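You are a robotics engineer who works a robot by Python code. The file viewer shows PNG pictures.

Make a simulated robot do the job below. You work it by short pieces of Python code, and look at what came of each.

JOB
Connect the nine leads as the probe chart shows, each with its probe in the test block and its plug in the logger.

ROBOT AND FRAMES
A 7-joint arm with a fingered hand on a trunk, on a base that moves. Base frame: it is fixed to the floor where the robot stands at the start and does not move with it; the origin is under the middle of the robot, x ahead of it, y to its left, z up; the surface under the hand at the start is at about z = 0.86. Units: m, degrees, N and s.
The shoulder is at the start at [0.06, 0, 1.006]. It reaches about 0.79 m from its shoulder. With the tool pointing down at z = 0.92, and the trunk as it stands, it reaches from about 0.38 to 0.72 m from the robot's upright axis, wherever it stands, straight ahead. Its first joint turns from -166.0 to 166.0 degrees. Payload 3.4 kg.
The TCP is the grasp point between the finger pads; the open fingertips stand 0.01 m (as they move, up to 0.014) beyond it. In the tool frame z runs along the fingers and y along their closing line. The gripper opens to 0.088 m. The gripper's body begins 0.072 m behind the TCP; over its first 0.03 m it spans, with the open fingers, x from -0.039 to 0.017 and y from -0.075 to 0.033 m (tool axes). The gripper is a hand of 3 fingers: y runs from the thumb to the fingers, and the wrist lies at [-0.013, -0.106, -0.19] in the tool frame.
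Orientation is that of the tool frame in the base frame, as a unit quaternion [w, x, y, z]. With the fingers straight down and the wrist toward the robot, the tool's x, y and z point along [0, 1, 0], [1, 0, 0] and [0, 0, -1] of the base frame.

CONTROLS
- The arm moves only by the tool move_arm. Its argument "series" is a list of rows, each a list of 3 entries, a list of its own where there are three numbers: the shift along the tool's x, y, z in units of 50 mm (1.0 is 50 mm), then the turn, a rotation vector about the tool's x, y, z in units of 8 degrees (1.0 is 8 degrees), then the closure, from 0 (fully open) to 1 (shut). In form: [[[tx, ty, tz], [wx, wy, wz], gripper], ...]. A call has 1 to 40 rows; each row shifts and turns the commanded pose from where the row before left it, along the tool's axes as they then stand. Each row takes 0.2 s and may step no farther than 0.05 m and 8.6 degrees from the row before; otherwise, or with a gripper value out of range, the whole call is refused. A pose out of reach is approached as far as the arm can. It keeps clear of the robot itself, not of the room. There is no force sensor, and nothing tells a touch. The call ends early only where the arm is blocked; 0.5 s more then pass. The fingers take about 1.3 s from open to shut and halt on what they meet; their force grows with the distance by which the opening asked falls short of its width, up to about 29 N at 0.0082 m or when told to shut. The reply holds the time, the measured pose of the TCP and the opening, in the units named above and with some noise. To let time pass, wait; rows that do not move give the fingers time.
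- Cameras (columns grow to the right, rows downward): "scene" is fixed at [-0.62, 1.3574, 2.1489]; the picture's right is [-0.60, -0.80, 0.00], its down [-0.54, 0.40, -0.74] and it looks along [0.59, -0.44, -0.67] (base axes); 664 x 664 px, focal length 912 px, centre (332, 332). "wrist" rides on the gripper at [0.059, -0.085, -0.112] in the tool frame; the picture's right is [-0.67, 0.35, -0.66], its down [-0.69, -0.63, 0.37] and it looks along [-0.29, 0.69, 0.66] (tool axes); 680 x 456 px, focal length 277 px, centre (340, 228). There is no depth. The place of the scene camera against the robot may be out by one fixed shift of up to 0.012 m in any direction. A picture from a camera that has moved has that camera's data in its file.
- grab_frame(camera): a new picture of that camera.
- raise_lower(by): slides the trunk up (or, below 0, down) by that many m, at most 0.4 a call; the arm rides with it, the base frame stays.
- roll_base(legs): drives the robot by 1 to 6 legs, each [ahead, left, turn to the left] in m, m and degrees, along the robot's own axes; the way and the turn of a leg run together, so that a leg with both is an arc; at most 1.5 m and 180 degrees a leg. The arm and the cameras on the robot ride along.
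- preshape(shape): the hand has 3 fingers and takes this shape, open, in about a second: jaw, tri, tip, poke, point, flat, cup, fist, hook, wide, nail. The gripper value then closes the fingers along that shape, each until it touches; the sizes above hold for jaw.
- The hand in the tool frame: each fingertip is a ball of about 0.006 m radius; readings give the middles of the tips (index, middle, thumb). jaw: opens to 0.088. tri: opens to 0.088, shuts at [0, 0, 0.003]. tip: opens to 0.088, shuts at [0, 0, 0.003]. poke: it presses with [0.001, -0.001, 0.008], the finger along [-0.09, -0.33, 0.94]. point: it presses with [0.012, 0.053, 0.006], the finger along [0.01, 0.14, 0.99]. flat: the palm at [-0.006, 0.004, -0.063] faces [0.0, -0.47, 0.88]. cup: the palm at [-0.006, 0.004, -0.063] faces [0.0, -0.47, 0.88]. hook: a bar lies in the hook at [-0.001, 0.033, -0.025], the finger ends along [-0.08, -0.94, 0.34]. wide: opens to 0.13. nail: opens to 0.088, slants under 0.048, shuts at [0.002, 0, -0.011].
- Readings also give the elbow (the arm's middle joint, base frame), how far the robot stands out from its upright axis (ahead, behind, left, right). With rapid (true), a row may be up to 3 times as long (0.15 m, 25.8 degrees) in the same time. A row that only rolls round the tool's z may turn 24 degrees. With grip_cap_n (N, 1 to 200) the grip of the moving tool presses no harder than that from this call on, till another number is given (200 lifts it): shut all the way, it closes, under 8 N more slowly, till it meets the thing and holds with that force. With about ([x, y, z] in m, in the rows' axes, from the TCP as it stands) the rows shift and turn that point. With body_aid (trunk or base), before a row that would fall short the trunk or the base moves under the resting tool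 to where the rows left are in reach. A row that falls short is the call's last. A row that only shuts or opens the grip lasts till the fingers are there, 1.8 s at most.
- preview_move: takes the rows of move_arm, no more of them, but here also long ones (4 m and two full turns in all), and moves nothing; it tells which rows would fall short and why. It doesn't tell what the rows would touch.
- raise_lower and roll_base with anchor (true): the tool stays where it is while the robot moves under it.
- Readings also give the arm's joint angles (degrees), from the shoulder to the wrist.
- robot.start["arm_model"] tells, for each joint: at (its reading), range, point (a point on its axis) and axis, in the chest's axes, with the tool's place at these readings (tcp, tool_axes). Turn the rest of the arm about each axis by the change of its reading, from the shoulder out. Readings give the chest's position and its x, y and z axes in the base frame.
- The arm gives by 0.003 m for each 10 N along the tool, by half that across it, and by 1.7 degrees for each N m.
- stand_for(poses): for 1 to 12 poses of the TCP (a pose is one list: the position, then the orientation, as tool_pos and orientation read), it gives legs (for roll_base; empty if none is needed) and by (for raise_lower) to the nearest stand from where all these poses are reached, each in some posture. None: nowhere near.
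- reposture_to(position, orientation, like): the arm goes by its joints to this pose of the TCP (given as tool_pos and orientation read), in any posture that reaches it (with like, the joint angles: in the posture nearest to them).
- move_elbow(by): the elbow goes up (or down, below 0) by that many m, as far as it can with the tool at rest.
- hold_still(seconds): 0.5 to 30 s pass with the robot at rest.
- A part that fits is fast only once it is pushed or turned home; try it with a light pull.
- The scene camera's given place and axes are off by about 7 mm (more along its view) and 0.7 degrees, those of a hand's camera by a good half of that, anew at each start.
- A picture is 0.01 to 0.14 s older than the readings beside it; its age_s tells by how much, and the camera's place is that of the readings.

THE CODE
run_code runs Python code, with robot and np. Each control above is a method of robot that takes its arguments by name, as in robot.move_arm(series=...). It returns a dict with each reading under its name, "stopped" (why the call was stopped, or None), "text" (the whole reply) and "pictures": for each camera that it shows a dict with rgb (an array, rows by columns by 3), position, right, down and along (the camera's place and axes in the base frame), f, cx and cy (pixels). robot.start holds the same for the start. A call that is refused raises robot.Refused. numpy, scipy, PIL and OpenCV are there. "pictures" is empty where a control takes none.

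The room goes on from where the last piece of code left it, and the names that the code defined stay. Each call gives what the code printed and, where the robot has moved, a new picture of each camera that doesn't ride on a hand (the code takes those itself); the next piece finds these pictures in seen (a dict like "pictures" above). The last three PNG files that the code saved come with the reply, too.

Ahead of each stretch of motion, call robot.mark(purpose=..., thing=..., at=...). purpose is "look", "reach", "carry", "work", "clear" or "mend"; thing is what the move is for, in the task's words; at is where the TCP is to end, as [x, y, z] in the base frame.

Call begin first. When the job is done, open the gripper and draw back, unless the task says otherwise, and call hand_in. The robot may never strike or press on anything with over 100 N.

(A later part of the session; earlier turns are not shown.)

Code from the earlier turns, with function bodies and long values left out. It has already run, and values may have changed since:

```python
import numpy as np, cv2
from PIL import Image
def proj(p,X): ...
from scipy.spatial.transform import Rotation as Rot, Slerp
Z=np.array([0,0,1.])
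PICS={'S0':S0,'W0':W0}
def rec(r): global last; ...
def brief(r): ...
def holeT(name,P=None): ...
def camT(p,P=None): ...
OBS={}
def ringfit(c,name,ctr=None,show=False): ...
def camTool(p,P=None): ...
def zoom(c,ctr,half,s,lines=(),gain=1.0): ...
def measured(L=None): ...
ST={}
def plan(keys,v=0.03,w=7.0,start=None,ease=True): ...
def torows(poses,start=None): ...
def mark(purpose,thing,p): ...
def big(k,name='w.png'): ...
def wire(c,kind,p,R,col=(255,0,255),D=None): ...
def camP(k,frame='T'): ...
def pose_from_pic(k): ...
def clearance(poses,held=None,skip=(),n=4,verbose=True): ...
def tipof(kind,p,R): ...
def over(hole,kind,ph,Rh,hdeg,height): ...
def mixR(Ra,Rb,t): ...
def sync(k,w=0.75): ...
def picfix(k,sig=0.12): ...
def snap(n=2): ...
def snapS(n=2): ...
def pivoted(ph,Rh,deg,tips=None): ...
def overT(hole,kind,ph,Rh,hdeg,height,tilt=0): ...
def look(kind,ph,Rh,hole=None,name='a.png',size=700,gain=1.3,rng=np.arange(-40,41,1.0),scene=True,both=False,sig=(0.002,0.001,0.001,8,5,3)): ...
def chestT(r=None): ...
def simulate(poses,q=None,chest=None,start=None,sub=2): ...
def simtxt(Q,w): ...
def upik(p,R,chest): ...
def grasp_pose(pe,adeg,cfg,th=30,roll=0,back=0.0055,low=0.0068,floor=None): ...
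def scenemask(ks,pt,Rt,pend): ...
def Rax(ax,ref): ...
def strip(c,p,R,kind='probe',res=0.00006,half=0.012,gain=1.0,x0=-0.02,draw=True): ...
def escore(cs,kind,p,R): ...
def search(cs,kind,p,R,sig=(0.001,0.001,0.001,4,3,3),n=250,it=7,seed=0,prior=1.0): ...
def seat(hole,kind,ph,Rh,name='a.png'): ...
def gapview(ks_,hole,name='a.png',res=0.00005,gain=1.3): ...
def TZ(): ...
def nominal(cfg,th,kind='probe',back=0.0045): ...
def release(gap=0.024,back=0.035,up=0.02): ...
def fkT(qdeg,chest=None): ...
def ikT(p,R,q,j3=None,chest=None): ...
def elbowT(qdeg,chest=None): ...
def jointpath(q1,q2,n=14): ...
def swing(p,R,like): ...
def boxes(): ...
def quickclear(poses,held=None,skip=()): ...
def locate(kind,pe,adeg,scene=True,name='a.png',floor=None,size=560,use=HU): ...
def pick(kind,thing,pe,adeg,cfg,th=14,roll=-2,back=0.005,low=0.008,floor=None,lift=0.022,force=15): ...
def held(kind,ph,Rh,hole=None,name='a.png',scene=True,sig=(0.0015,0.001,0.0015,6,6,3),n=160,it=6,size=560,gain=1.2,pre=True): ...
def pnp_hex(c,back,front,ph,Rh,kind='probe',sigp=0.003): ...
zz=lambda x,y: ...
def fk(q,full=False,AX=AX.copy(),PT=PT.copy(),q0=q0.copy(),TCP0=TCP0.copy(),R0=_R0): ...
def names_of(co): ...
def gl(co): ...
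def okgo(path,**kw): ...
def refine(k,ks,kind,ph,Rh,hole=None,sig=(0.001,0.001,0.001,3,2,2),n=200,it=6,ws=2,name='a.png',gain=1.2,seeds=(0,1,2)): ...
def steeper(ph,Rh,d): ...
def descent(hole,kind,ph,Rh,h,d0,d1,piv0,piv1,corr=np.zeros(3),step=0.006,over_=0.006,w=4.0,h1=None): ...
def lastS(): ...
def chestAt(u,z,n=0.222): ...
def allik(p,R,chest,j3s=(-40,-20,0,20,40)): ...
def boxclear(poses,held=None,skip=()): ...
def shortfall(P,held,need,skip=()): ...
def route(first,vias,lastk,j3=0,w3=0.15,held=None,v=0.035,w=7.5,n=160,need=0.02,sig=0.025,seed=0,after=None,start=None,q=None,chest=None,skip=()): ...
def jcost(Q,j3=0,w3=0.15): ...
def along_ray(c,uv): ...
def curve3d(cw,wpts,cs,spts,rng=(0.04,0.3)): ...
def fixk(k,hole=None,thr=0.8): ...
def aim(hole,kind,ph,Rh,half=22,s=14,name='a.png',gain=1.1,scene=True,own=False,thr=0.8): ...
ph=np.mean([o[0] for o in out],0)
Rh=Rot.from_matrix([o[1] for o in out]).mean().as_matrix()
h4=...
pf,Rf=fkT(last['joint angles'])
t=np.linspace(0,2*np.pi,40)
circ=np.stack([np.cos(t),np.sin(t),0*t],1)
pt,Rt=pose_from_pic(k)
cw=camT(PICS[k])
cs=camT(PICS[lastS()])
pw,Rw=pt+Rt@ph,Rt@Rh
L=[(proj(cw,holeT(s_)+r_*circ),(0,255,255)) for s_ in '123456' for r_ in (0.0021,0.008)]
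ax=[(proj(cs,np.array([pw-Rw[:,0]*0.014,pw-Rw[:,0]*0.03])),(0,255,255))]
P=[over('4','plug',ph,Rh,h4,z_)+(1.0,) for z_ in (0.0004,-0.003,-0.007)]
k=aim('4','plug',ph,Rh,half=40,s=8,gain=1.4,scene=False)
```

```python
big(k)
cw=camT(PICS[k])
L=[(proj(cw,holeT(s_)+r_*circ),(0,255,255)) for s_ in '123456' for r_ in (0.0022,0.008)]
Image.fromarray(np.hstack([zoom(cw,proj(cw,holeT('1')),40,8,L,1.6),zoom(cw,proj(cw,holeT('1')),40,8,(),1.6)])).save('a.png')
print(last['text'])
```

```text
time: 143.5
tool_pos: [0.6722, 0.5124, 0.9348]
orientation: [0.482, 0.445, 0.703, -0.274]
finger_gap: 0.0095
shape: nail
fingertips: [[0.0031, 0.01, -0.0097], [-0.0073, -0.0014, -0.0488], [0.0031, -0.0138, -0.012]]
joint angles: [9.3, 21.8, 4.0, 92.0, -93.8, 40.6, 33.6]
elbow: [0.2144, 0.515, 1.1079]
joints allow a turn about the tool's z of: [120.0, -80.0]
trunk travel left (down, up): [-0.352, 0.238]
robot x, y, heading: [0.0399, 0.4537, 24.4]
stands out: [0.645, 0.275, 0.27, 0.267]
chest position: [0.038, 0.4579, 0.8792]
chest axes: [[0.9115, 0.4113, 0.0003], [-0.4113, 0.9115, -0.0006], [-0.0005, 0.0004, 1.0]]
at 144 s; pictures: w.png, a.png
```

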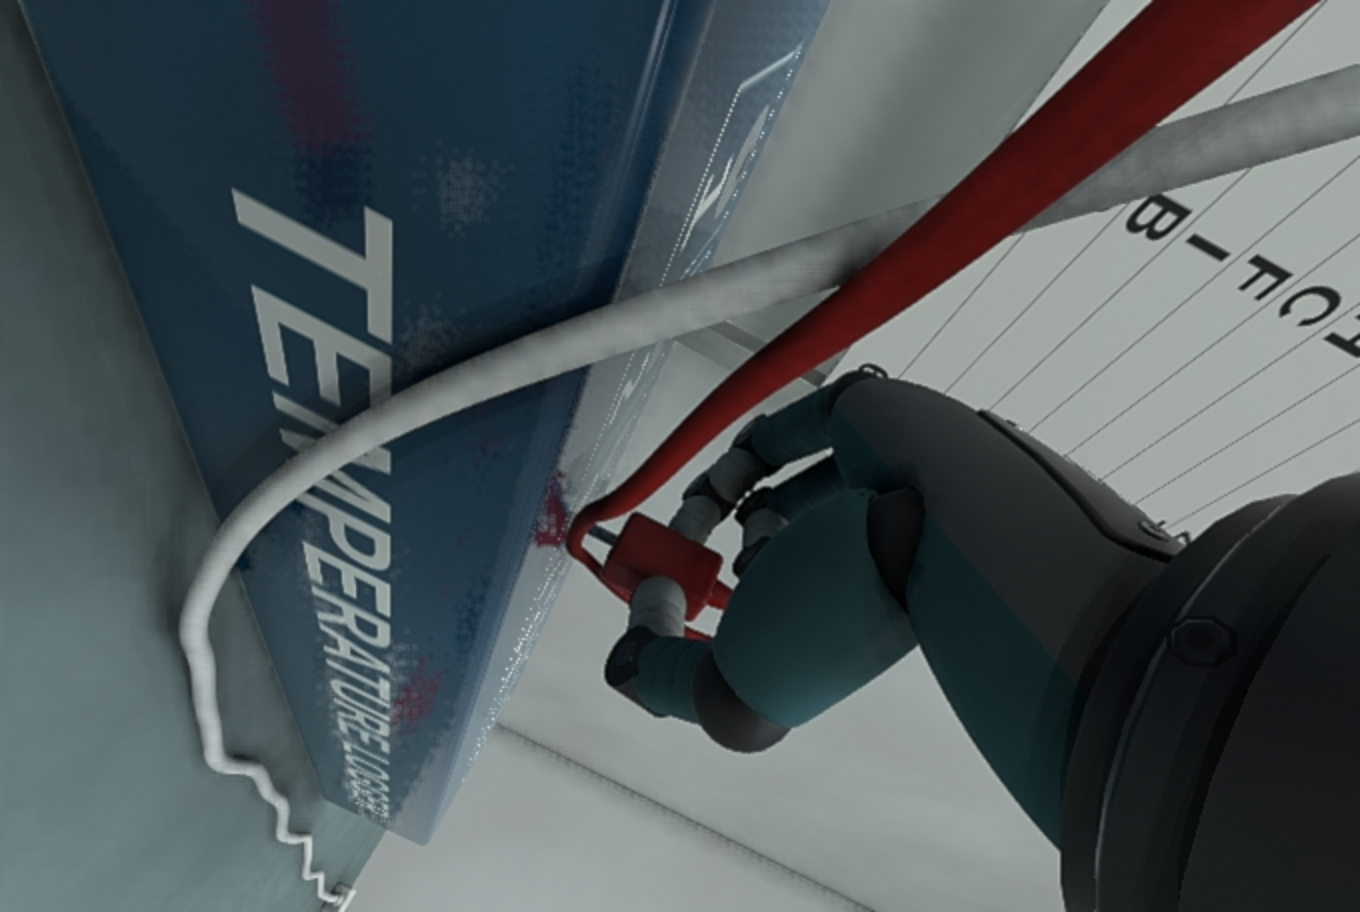

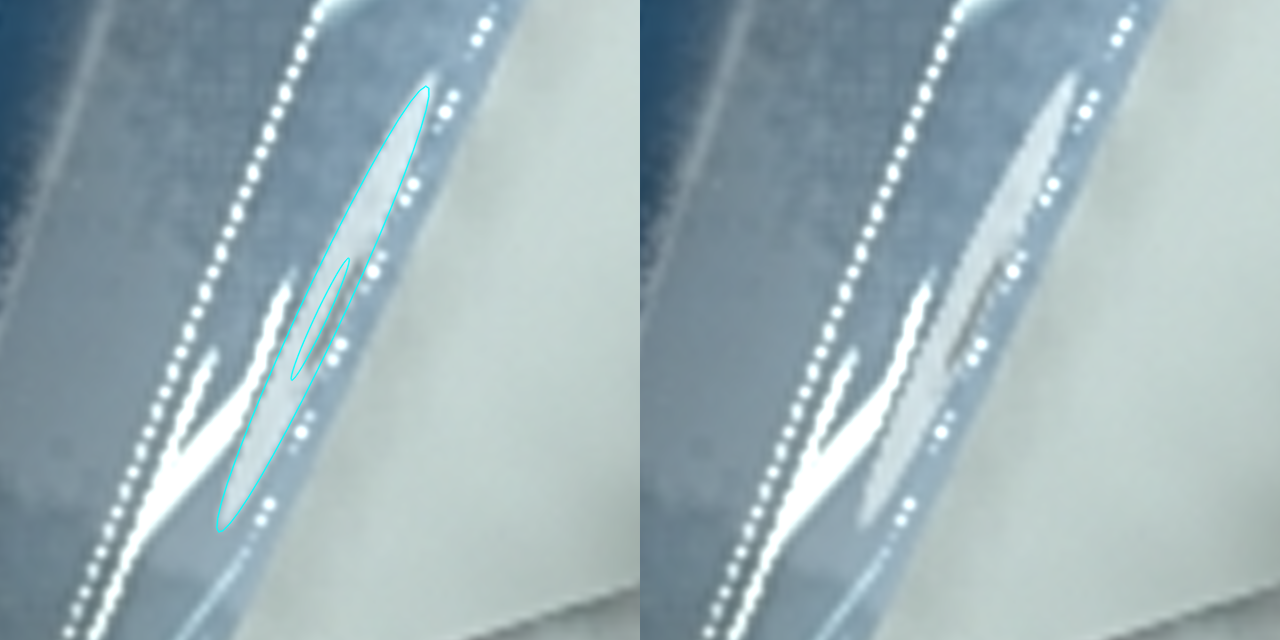

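```python
P=[over('4','plug',ph,Rh,h4,z_)+(1.0,) for z_ in (-0.010,-0.013)]
P=[(p+[0.0003,0,0],R,g) for p,R,g in P]
okgo(P,fuse=0); print(last['fingertips'])
k=aim('4','plug',ph,Rh,half=40,s=8,gain=1.6,scene=False)
```

```text
rows 2 err mm [-0.8  0.8  4.9] deg [ 0.01 -0.26 -0.26] t 144.2 stopped None tcpT [0.8236 0.1933 0.9316] gap 0.0097 q [9.1, 22.1, 3.8, 92.2, -94.6, 40.6, 34.7] baseT [0.222 0.398] 0.2 chest z 0.8792
[[0.0031, 0.01, -0.0097], [-0.0073, -0.0014, -0.0488], [0.002, -0.0137, -0.0125]]
W55 rings [] pic-cmd [-0.5  1.7  3.9] meas-cmd [-0.8  0.8  4.9] tip - hole [ 0.   1.8 -9.1]
at 144 s; pictures: scene, a.png, strip.png
```

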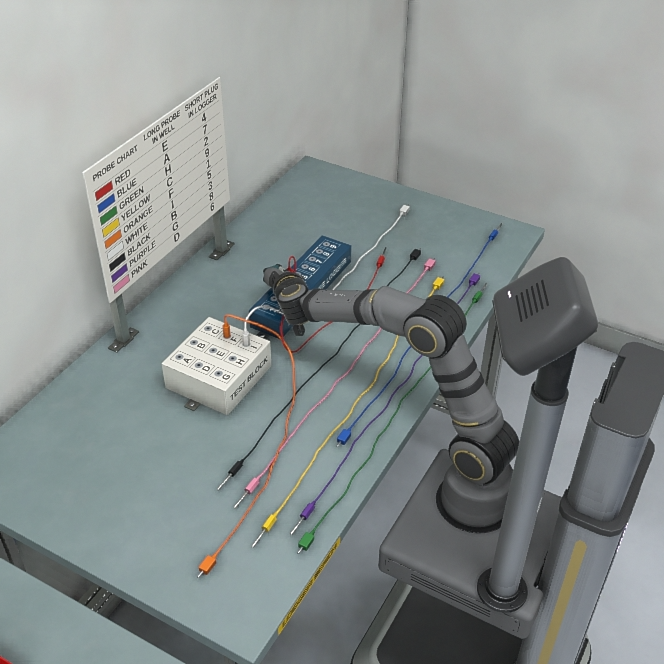

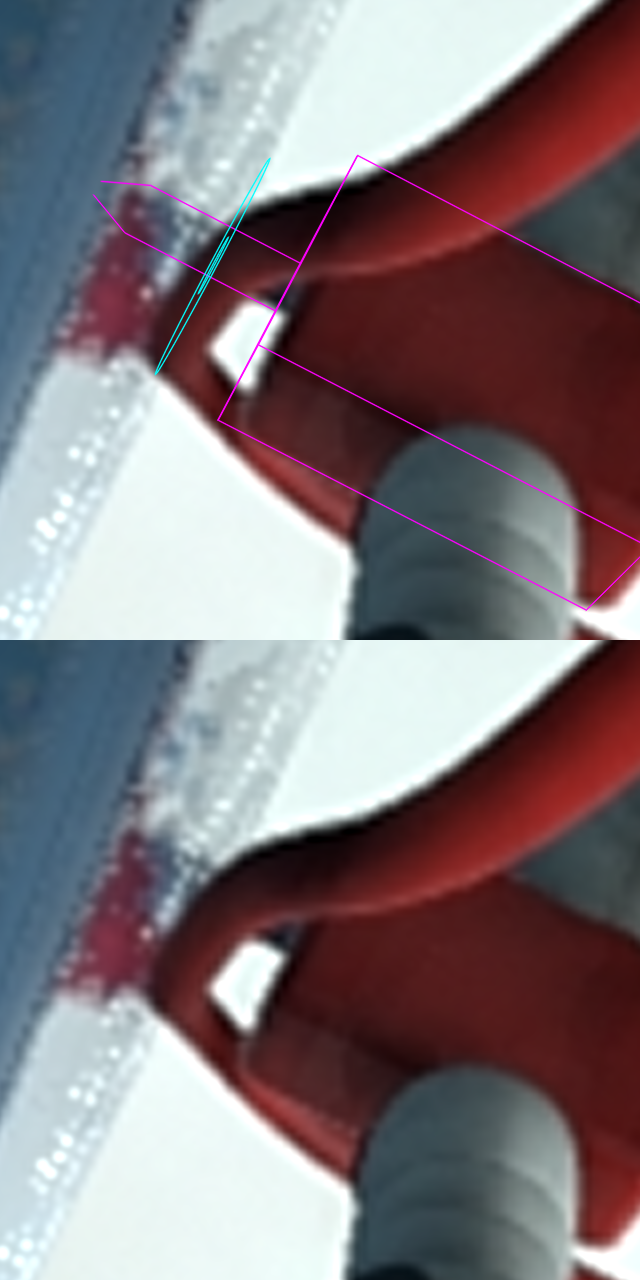

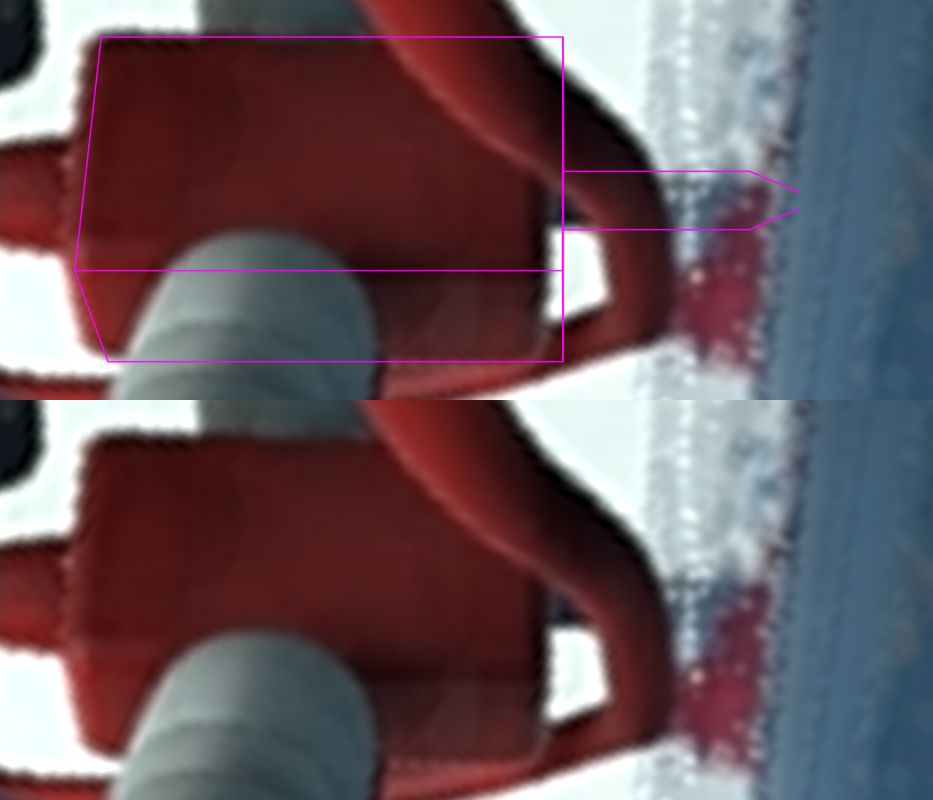

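```python
kprev=k
P=[(ST['p']-Z*d_,ST['R'],1.0) for d_ in (0.0025,0.005)]
r=rec(robot.move_arm(series=torows(P))); ST['p']=P[-1][0]; print(((measured()[0]-ST['p'])*1e3).round(1),Rot.from_matrix(measured()[1]@ST['R'].T).as_rotvec(degrees=True).round(2)); brief(r); print(last['fingertips'],last['chest position'])
k=aim('4','plug',ph,Rh,half=40,s=8,gain=1.6,scene=False)
```

```text
[-0.8  0.7  8.3] [ 0.03 -0.39 -0.34]
t 144.9 stopped None tcpT [0.8234 0.1933 0.9293] gap 0.01 q [9.0, 22.3, 3.7, 92.4, -95.2, 40.6, 35.5] baseT [0.222 0.398] 0.2 chest z 0.8777
[[0.0031, 0.01, -0.0097], [-0.0073, -0.0014, -0.0488], [0.002, -0.0137, -0.0125]] [0.0373, 0.4568, 0.8777]
W56 rings [] pic-cmd [-0.2  1.4  8. ] meas-cmd [-0.8  0.7  8.3] tip - hole [  0.3   1.4 -10. ]
at 145 s; pictures: scene, a.png, strip.png
```

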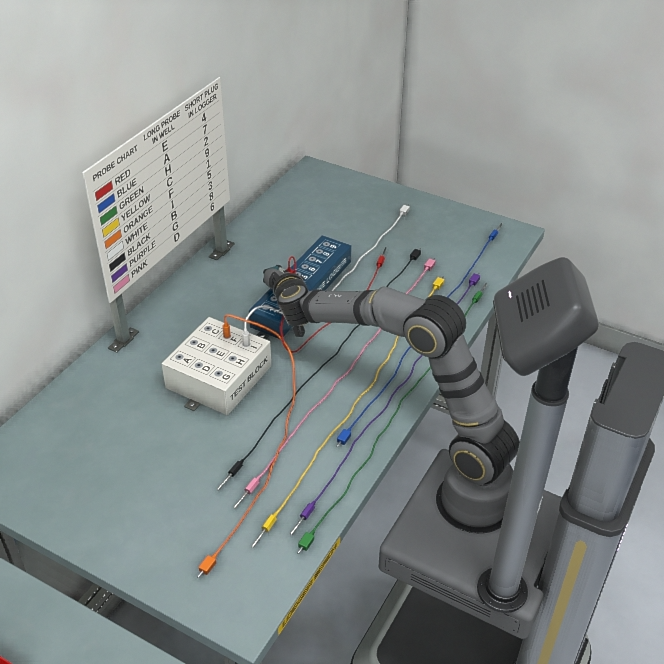

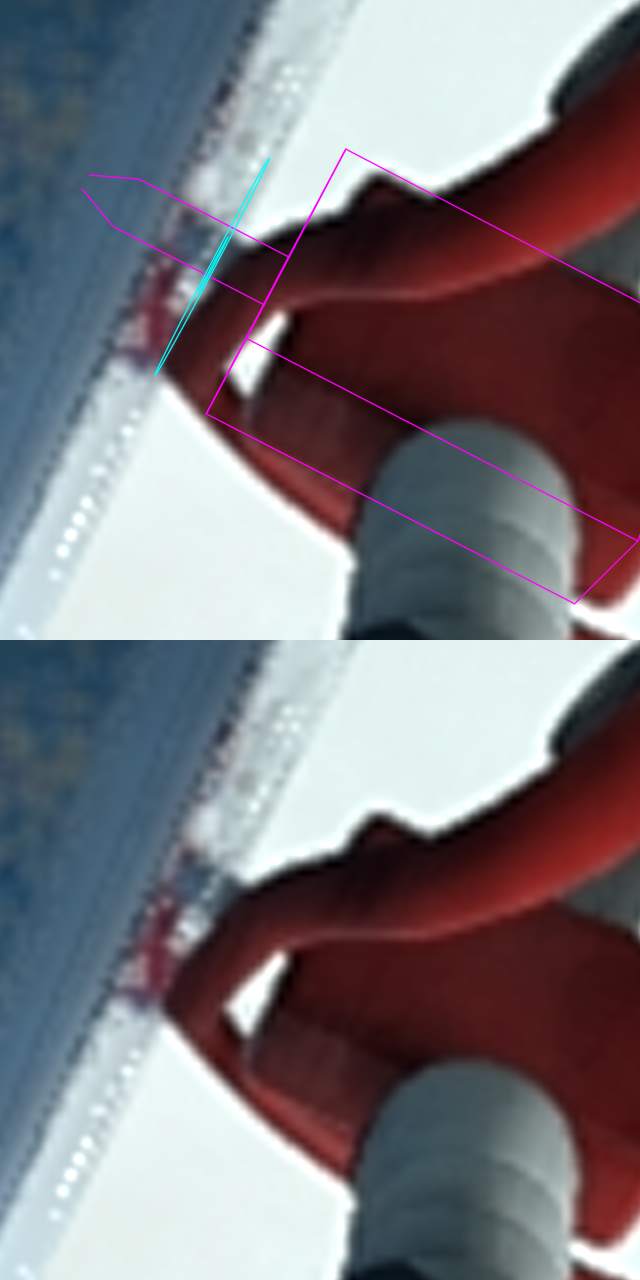

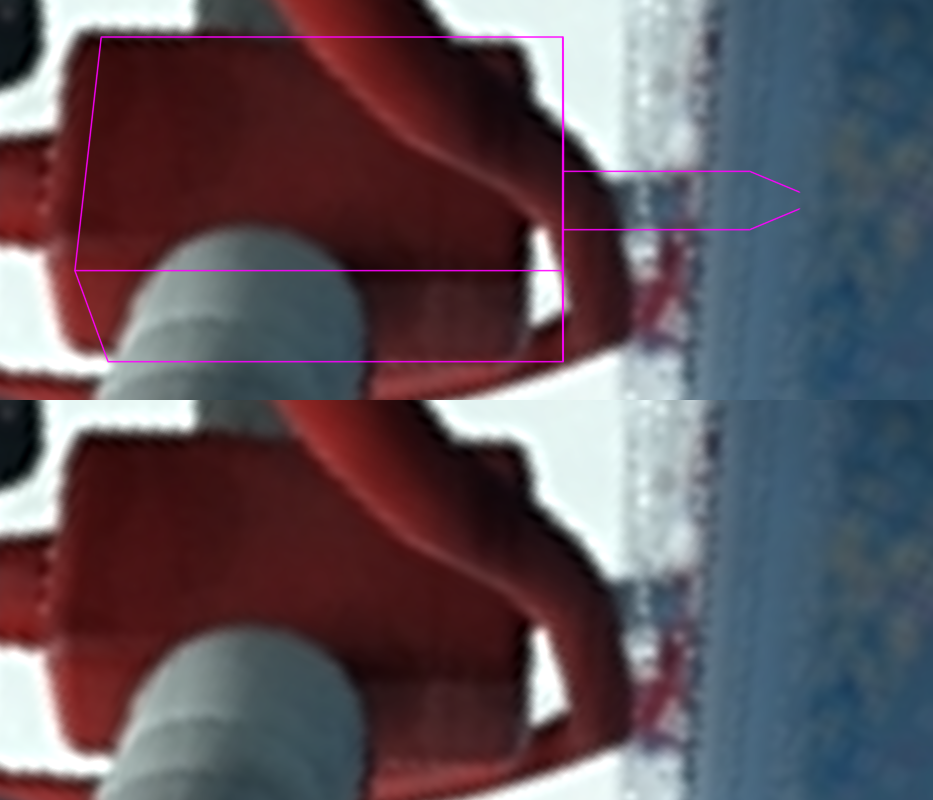

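```python
kload=k
P=[(ST['p']+Z*d_,ST['R'],1.0) for d_ in (0.004,0.008)]
mark('mend','red plug into socket 4',P[-1][0])
okgo(P,fuse=0); print(last['fingertips'],last['chest position'])
k=aim('4','plug',ph,Rh,half=40,s=8,gain=1.6,scene=False); big(k)
ks=snapS(10); cs=camT(PICS[ks])
Image.fromarray(zoom(cs,np.array([285,300.]),60,10,[(proj(cs,holeT(s_)),(0,255,255)) for s_ in '123456'],1.2)).save('a.png')
```

```text
rows 2 err mm [-0.1 -0.4  2.3] deg [ 0.11 -0.11 -0.32] t 145.7 stopped None tcpT [0.8241 0.1926 0.9314] gap 0.0099 q [9.2, 22.1, 3.8, 92.0, -94.0, 40.5, 34.1] baseT [0.222 0.398] 0.2 chest z 0.8785
[[0.0031, 0.01, -0.0097], [-0.0073, -0.0014, -0.0488], [0.0035, -0.0142, -0.012]] [0.0379, 0.4561, 0.8785]
W57 rings [] pic-cmd [ 0.3 -0.2  1.7] meas-cmd [-0.1 -0.4  2.3] tip - hole [ 0.6 -0.1 -8.3]
at 146 s; pictures: scene, strip.png, w.png, a.png
```

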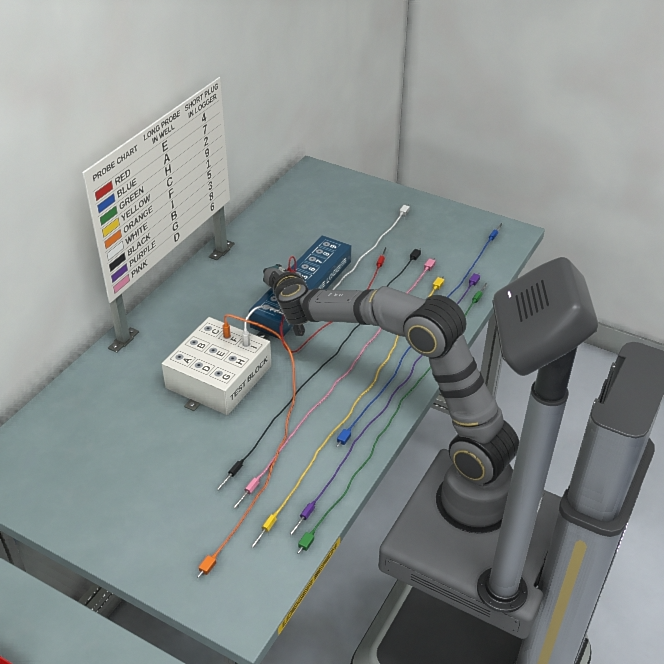

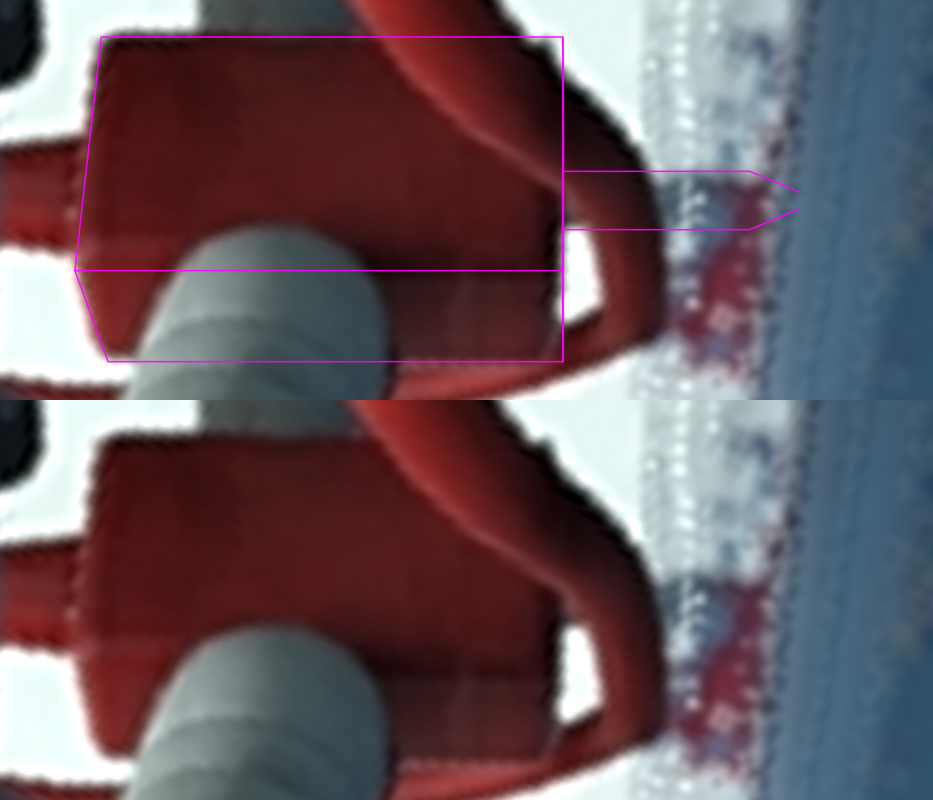

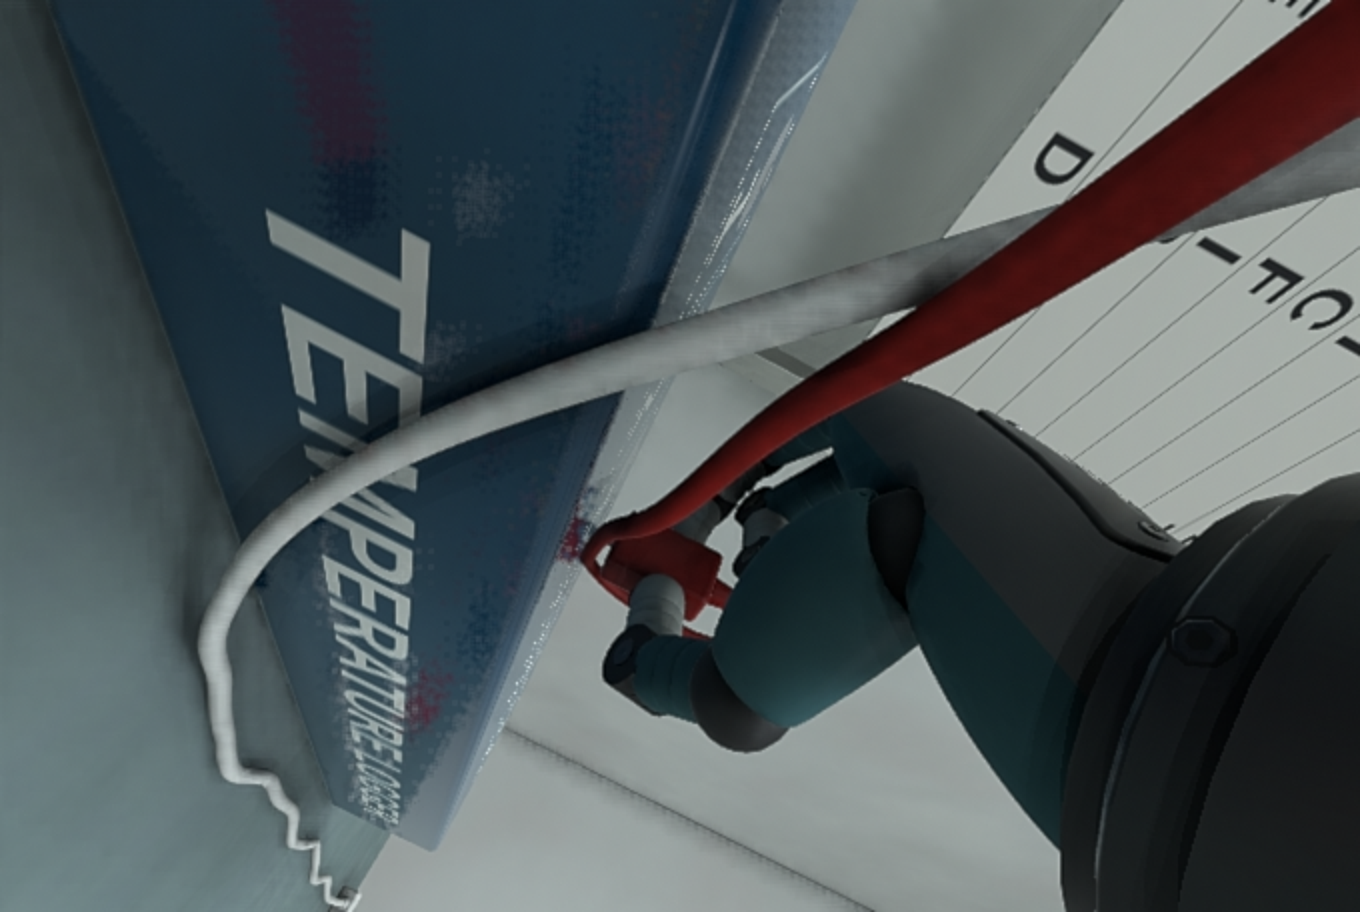

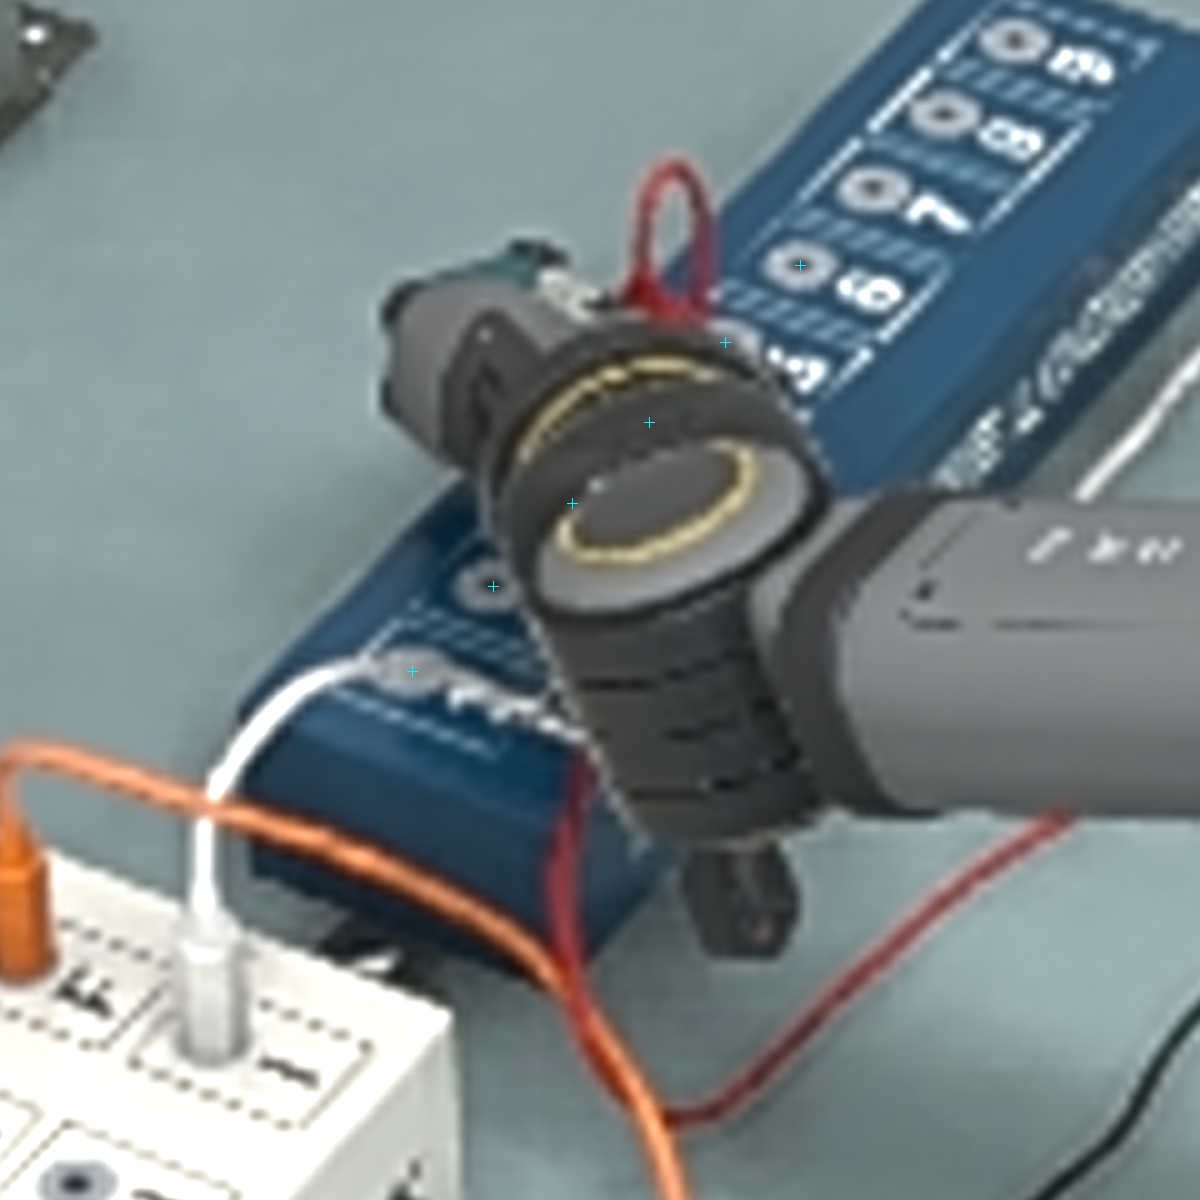

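```python
kfree=k
P=[(ST['p']+Z*d_,ST['R'],1.0) for d_ in (0.002,0.004)]
mark('work','light pull on red plug',P[-1][0])
okgo(P,fuse=0); print(last['fingertips'],last['chest position'])
k=aim('4','plug',ph,Rh,half=40,s=8,gain=1.6,scene=False)
Image.fromarray(np.vstack([strip(camTool(PICS[kk]),ph,Rh,'plug',gain=1.8,draw=False,res=0.00005,x0=-0.018,half=0.013)[:,:] for kk in (kload,kfree,k)])).save('strip.png')
```

```text
rows 2 err mm [-0.2  0.3 -0.3] deg [ 0.09  0.01 -0.29] t 146.5 stopped None tcpT [0.8243 0.193  0.9323] gap 0.0099 q [9.2, 21.9, 3.8, 91.9, -93.7, 40.4, 33.4] baseT [0.222 0.398] 0.2 chest z 0.8786
[[0.0031, 0.01, -0.0097], [-0.0073, -0.0014, -0.0488], [0.0044, -0.0141, -0.0115]] [0.0383, 0.4561, 0.8786]
W58 rings [] pic-cmd [ 0.   1.1 -0.1] meas-cmd [-0.2  0.3 -0.3] tip - hole [ 0.3  1.1 -6.1]
at 147 s; pictures: scene, a.png, strip.png
```

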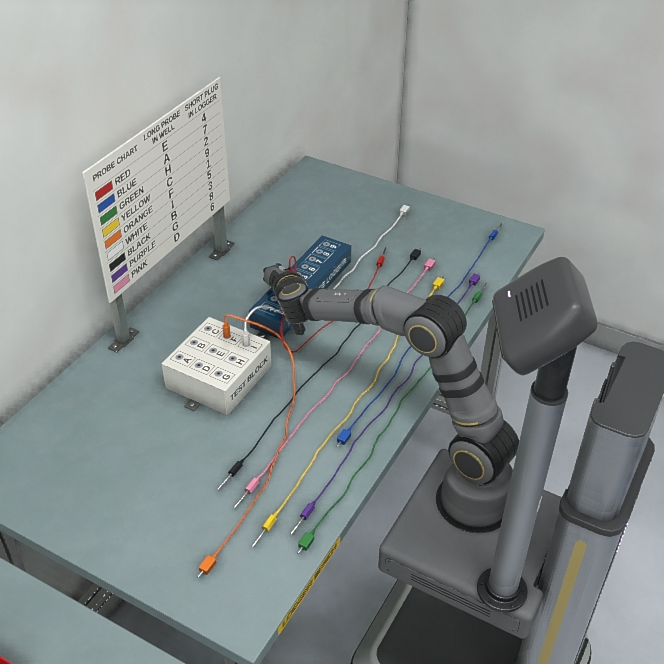

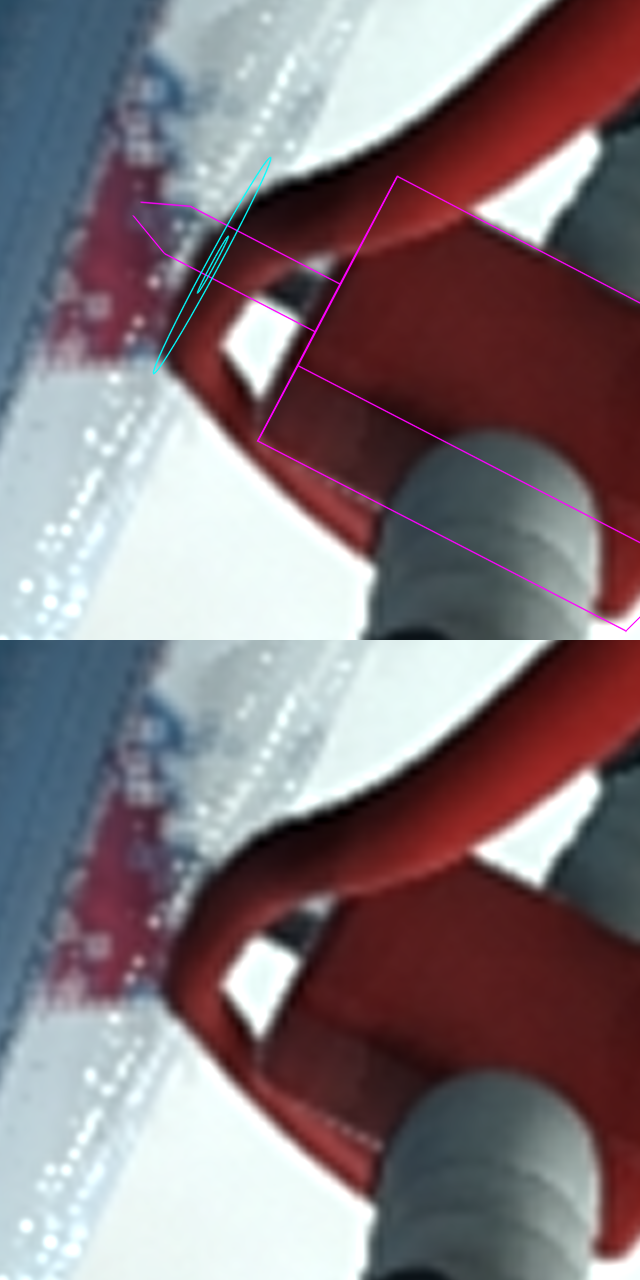

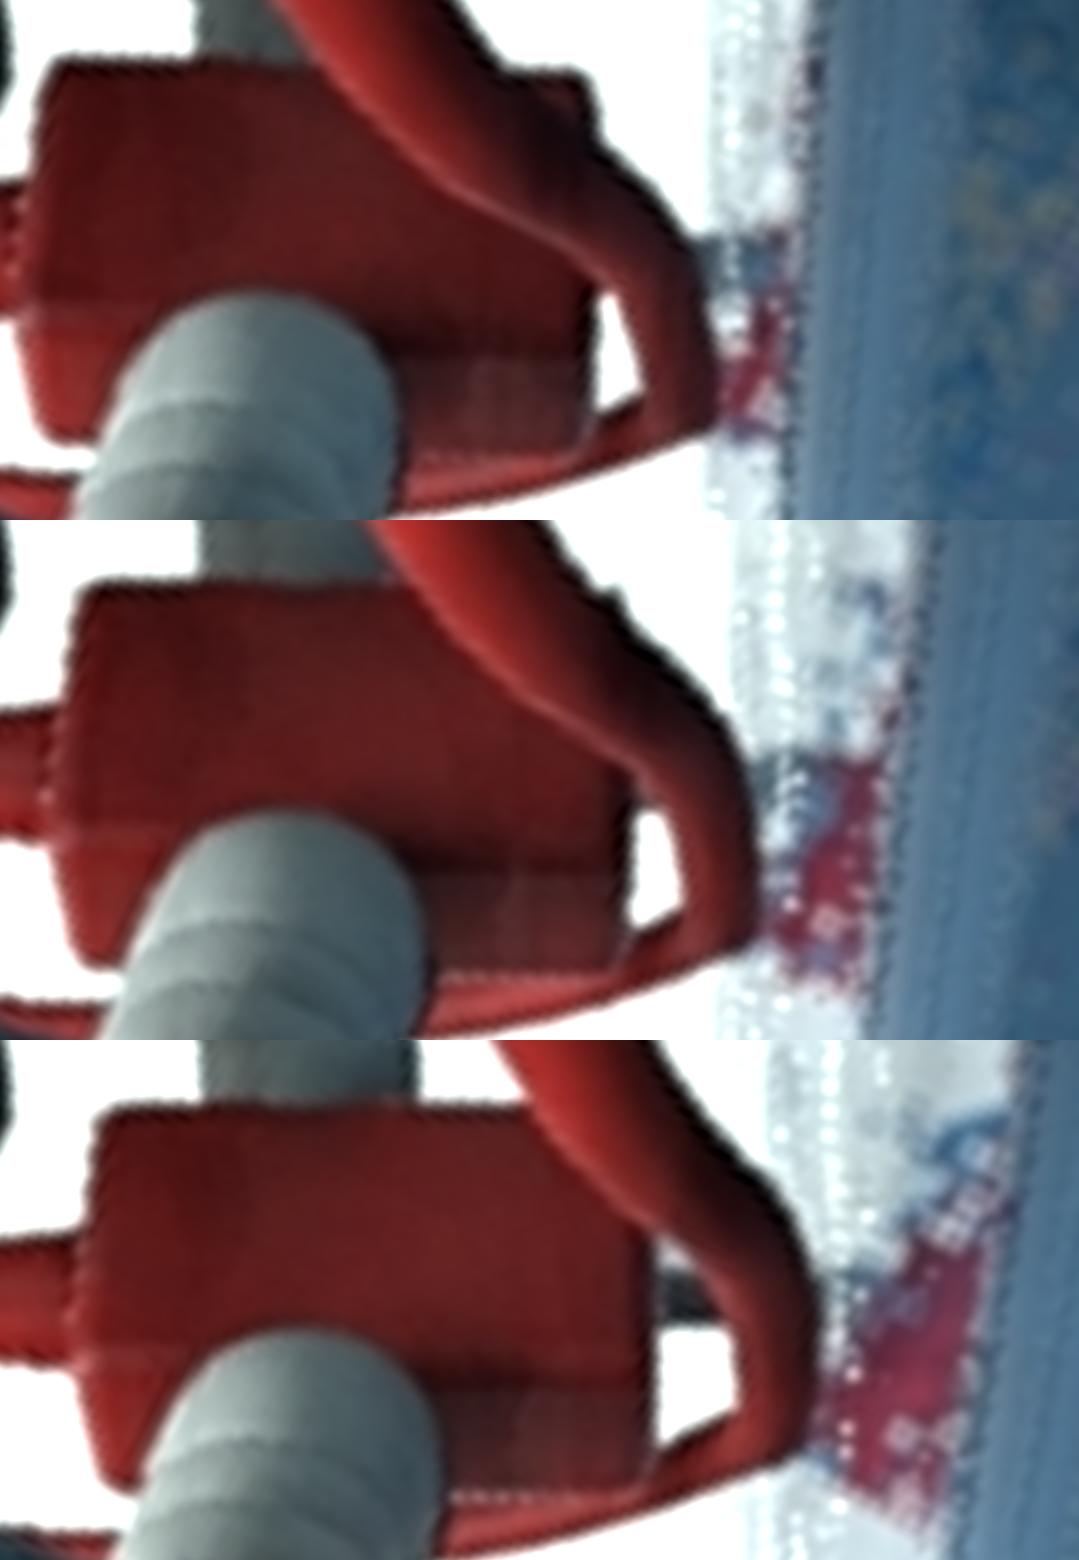

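```python
ST['p']=ST['p']+np.array([0,0.0004,0.0015])
pa=ST['p']+Z*0.010
pb,Rb=over('4','plug',ph,Rh,-66,0.028); pb=pb+[-0.035,-0.06,0]
P=[(ST['p']+Z*0.004,ST['R'],1.0),(pa,ST['R'],1.0)]+plan([(pa+[-0.006,-0.008,0.012],mixR(ST['R'],Rb,0.25),None),(pb,Rb,None)],v=0.018,w=5,start=(pa,ST['R'],1.0))
clearance(P[2:],held=('plug',ph,Rh),n=5); print(simtxt(*simulate(P)))
mark('mend','red plug',pb)
okgo(P,fuse=0.5); print(last['fingertips'])
k=snap(4); big(k); ks=snapS(8); cs=camT(PICS[ks])
Image.fromarray(zoom(cs,np.array([305,305.]),100,6,(),1.2)).save('a.png')
```

```text
clear: white arc -23mm flange2@0, logger 1mm pin@0, orange arc 20mm wrist@0, table 43mm camera@0, block 57mm wrist@0
end [  33.    9.   10.  103. -142.    7.   68.] j1 9..33 j4 91..103 j5 -142..-92 j6 7..41 j7 30..68 step 21 miss 0
rows 8 err mm [-2.3  0.1 -0.9] deg [ 0.22 -0.16 -0.26] t 148.6 stopped None tcpT [0.7887 0.1342 0.966 ] gap 0.0099 q [34.4, 8.7, 10.7, 103.5, -145.2, 6.9, 71.2] baseT [0.222 0.398] 0.2 chest z 0.8787
[[0.0031, 0.01, -0.0097], [-0.0073, -0.0014, -0.0488], [0.0044, -0.0141, -0.0115]]
at 149 s; pictures: scene, w.png, a.png
```

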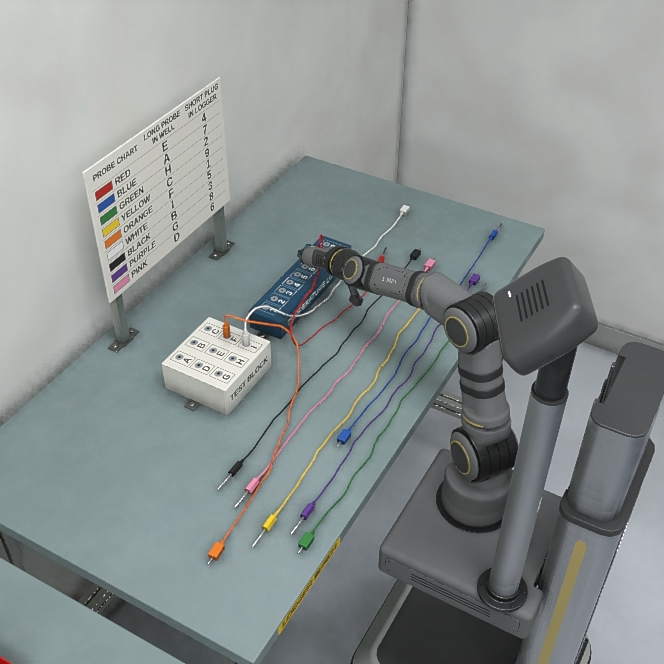

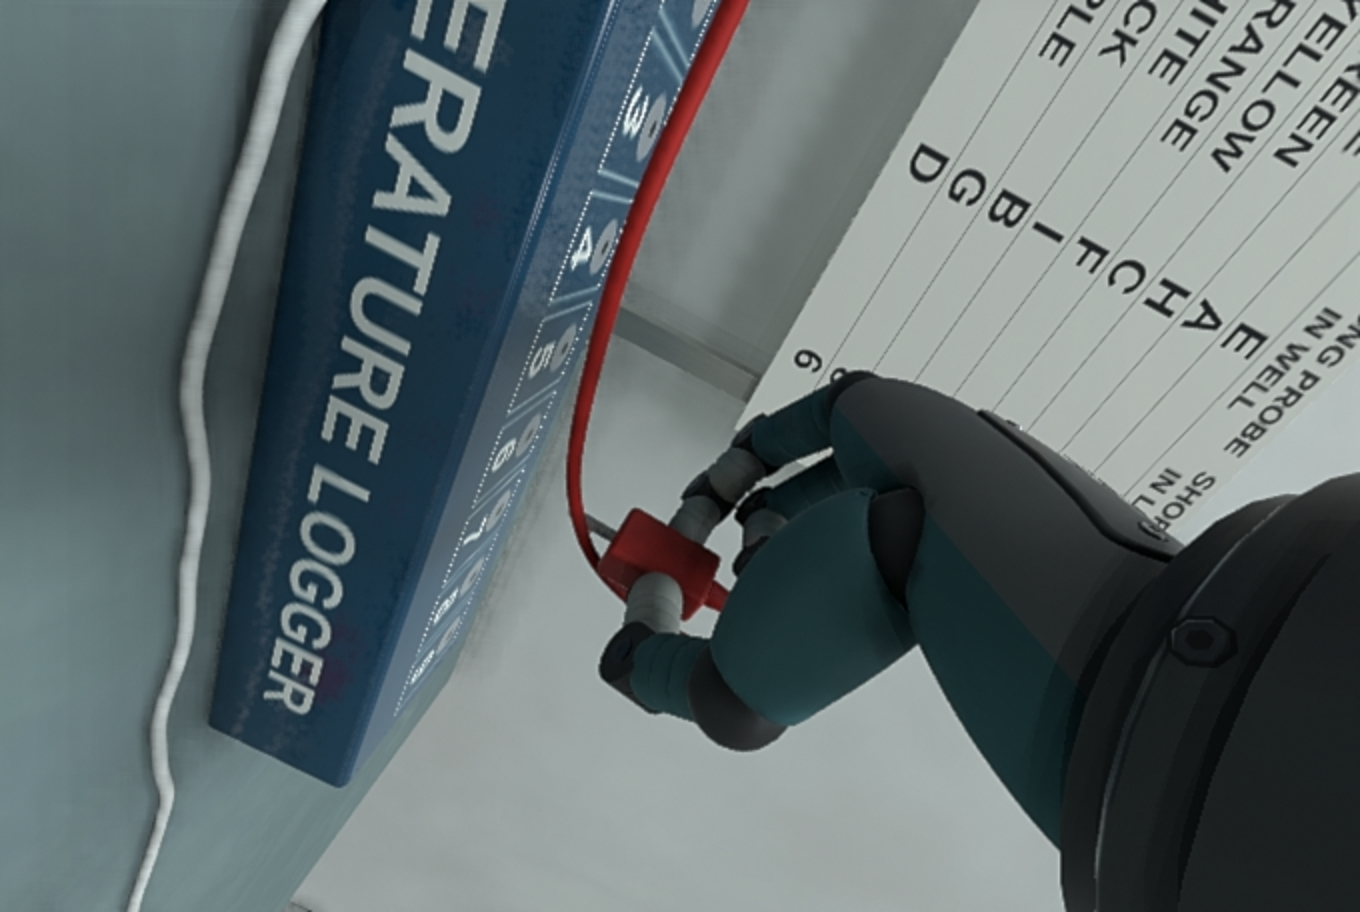

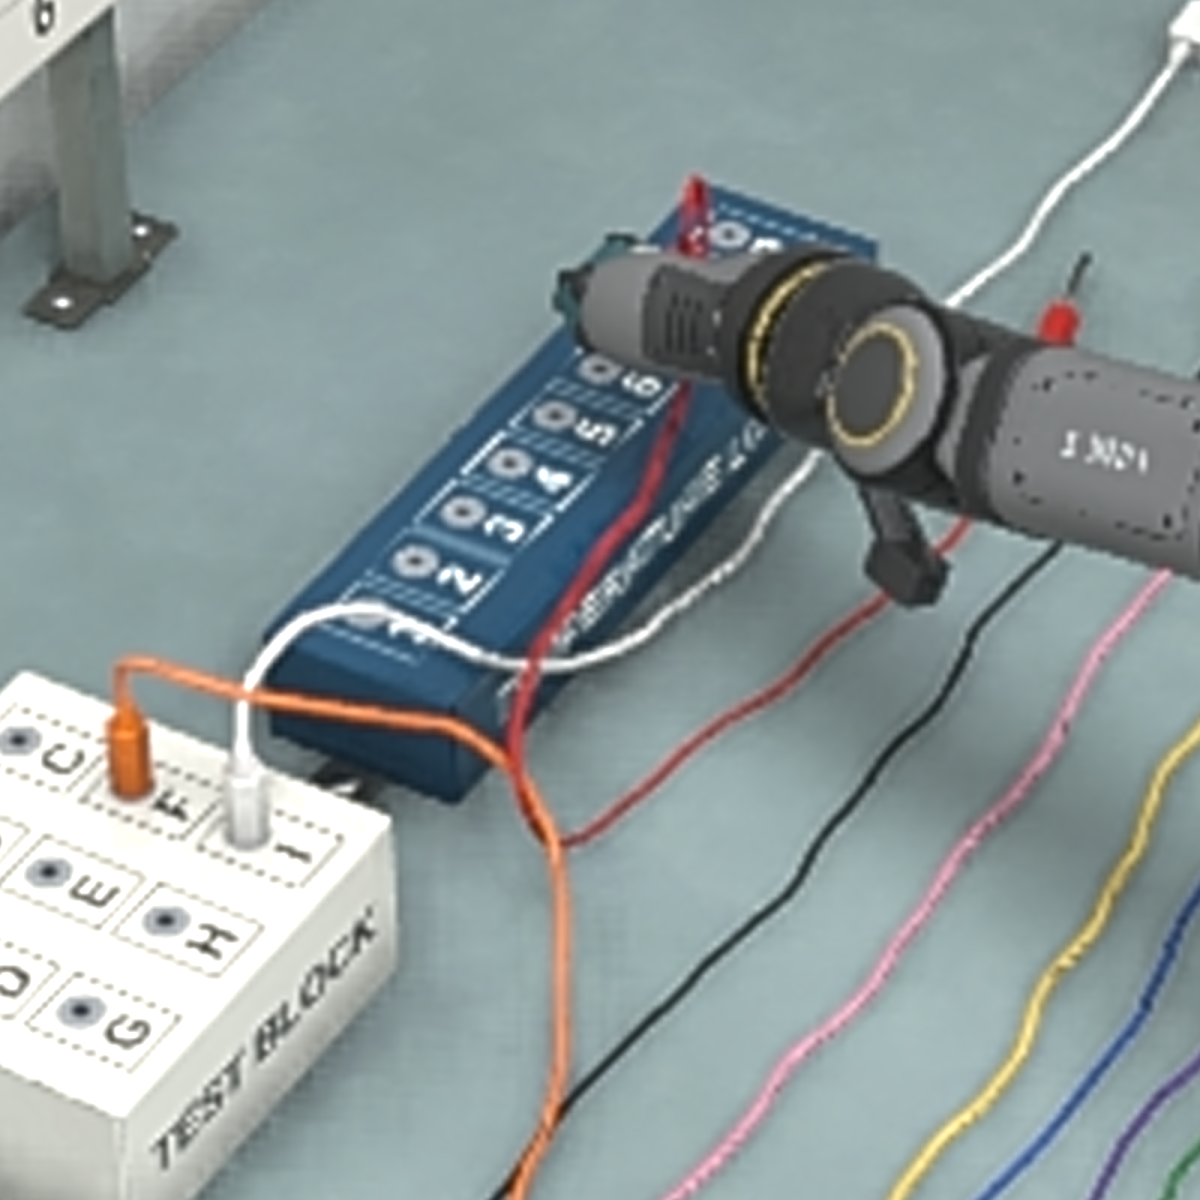

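```python
cw=camP(k,'tool')
out=[search([cw],'plug',ph,Rh,sig=(0.0012,0.0008,0.0008,4,3,3),n=150,seed=s_) for s_ in range(2)]
for a,b,s_ in out: print((a*1e3).round(1),b[:,0].round(3),(tipof('plug',a,b)*1e3).round(1),round(s_))
ph=np.mean([o[0] for o in out],0); Rh=Rot.from_matrix([o[1] for o in out]).mean().as_matrix()
print(fixk(k),((pose_from_pic(k)[0]-ST['p'])*1e3).round(1)); sync(k,0.6)
h4=-76
pH,RH=over('4','plug',ph,Rh,h4,0.005)
P=plan([(pH+[-0.022,-0.012,0.008],mixR(ST['R'],RH,0.7),None),(pH,RH,None)],v=0.02,w=4)
clearance(P,held=('plug',ph,Rh),n=5); print(simtxt(*simulate(P)))
mark('mend','red plug',pH)
okgo(P,fuse=0.4); print(last['fingertips'])
k=aim('4','plug',ph,Rh,half=40,s=8,gain=1.6,scene=False,own=True); big(k); ks=snapS(8); cs=camT(PICS[ks])
Image.fromarray(zoom(cs,np.array([295,300.]),80,7,(),1.2)).save('strip.png')
```

```text
[ 4.6 -1.  -6.5] [ 0.937 -0.005  0.349] [30.8 -1.2  3.2] 143
[ 4.3 -0.8 -6.3] [0.935 0.004 0.354] [30.4 -0.7  3.6] 144
['3', '4', '5', '6', '7'] [-1.1 -0.6 -1. ]
clear: white arc -4mm flange2@5, logger 5mm pin@5, orange arc 42mm wrist@5, table 47mm camera@5, block 78mm wrist@5
end [  10.   17.    1.   98. -102.   28.   34.] j1 10..27 j4 98..105 j5 -135..-102 j6 8..28 j7 34..62 step 15 miss 0
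rows 6 err mm [-0.  -0.2 -0.9] deg [-0.17  0.1   0.31] t 150.5 stopped None tcpT [0.8255 0.1927 0.9434] gap 0.0099 q [11.0, 16.4, 1.6, 97.8, -102.3, 27.2, 34.2] baseT [0.222 0.398] 0.2 chest z 0.8787
[[0.0026, 0.0089, -0.0093], [-0.0073, -0.0014, -0.0488], [0.0044, -0.0141, -0.0115]]
W60 rings [] pic-cmd [ 0.2  0.6 -0.4] meas-cmd [-0.  -0.1 -0.5] tip - hole [0.1 0.4 4.2]
at 150 s; pictures: scene, a.png, w.png, strip.png
```

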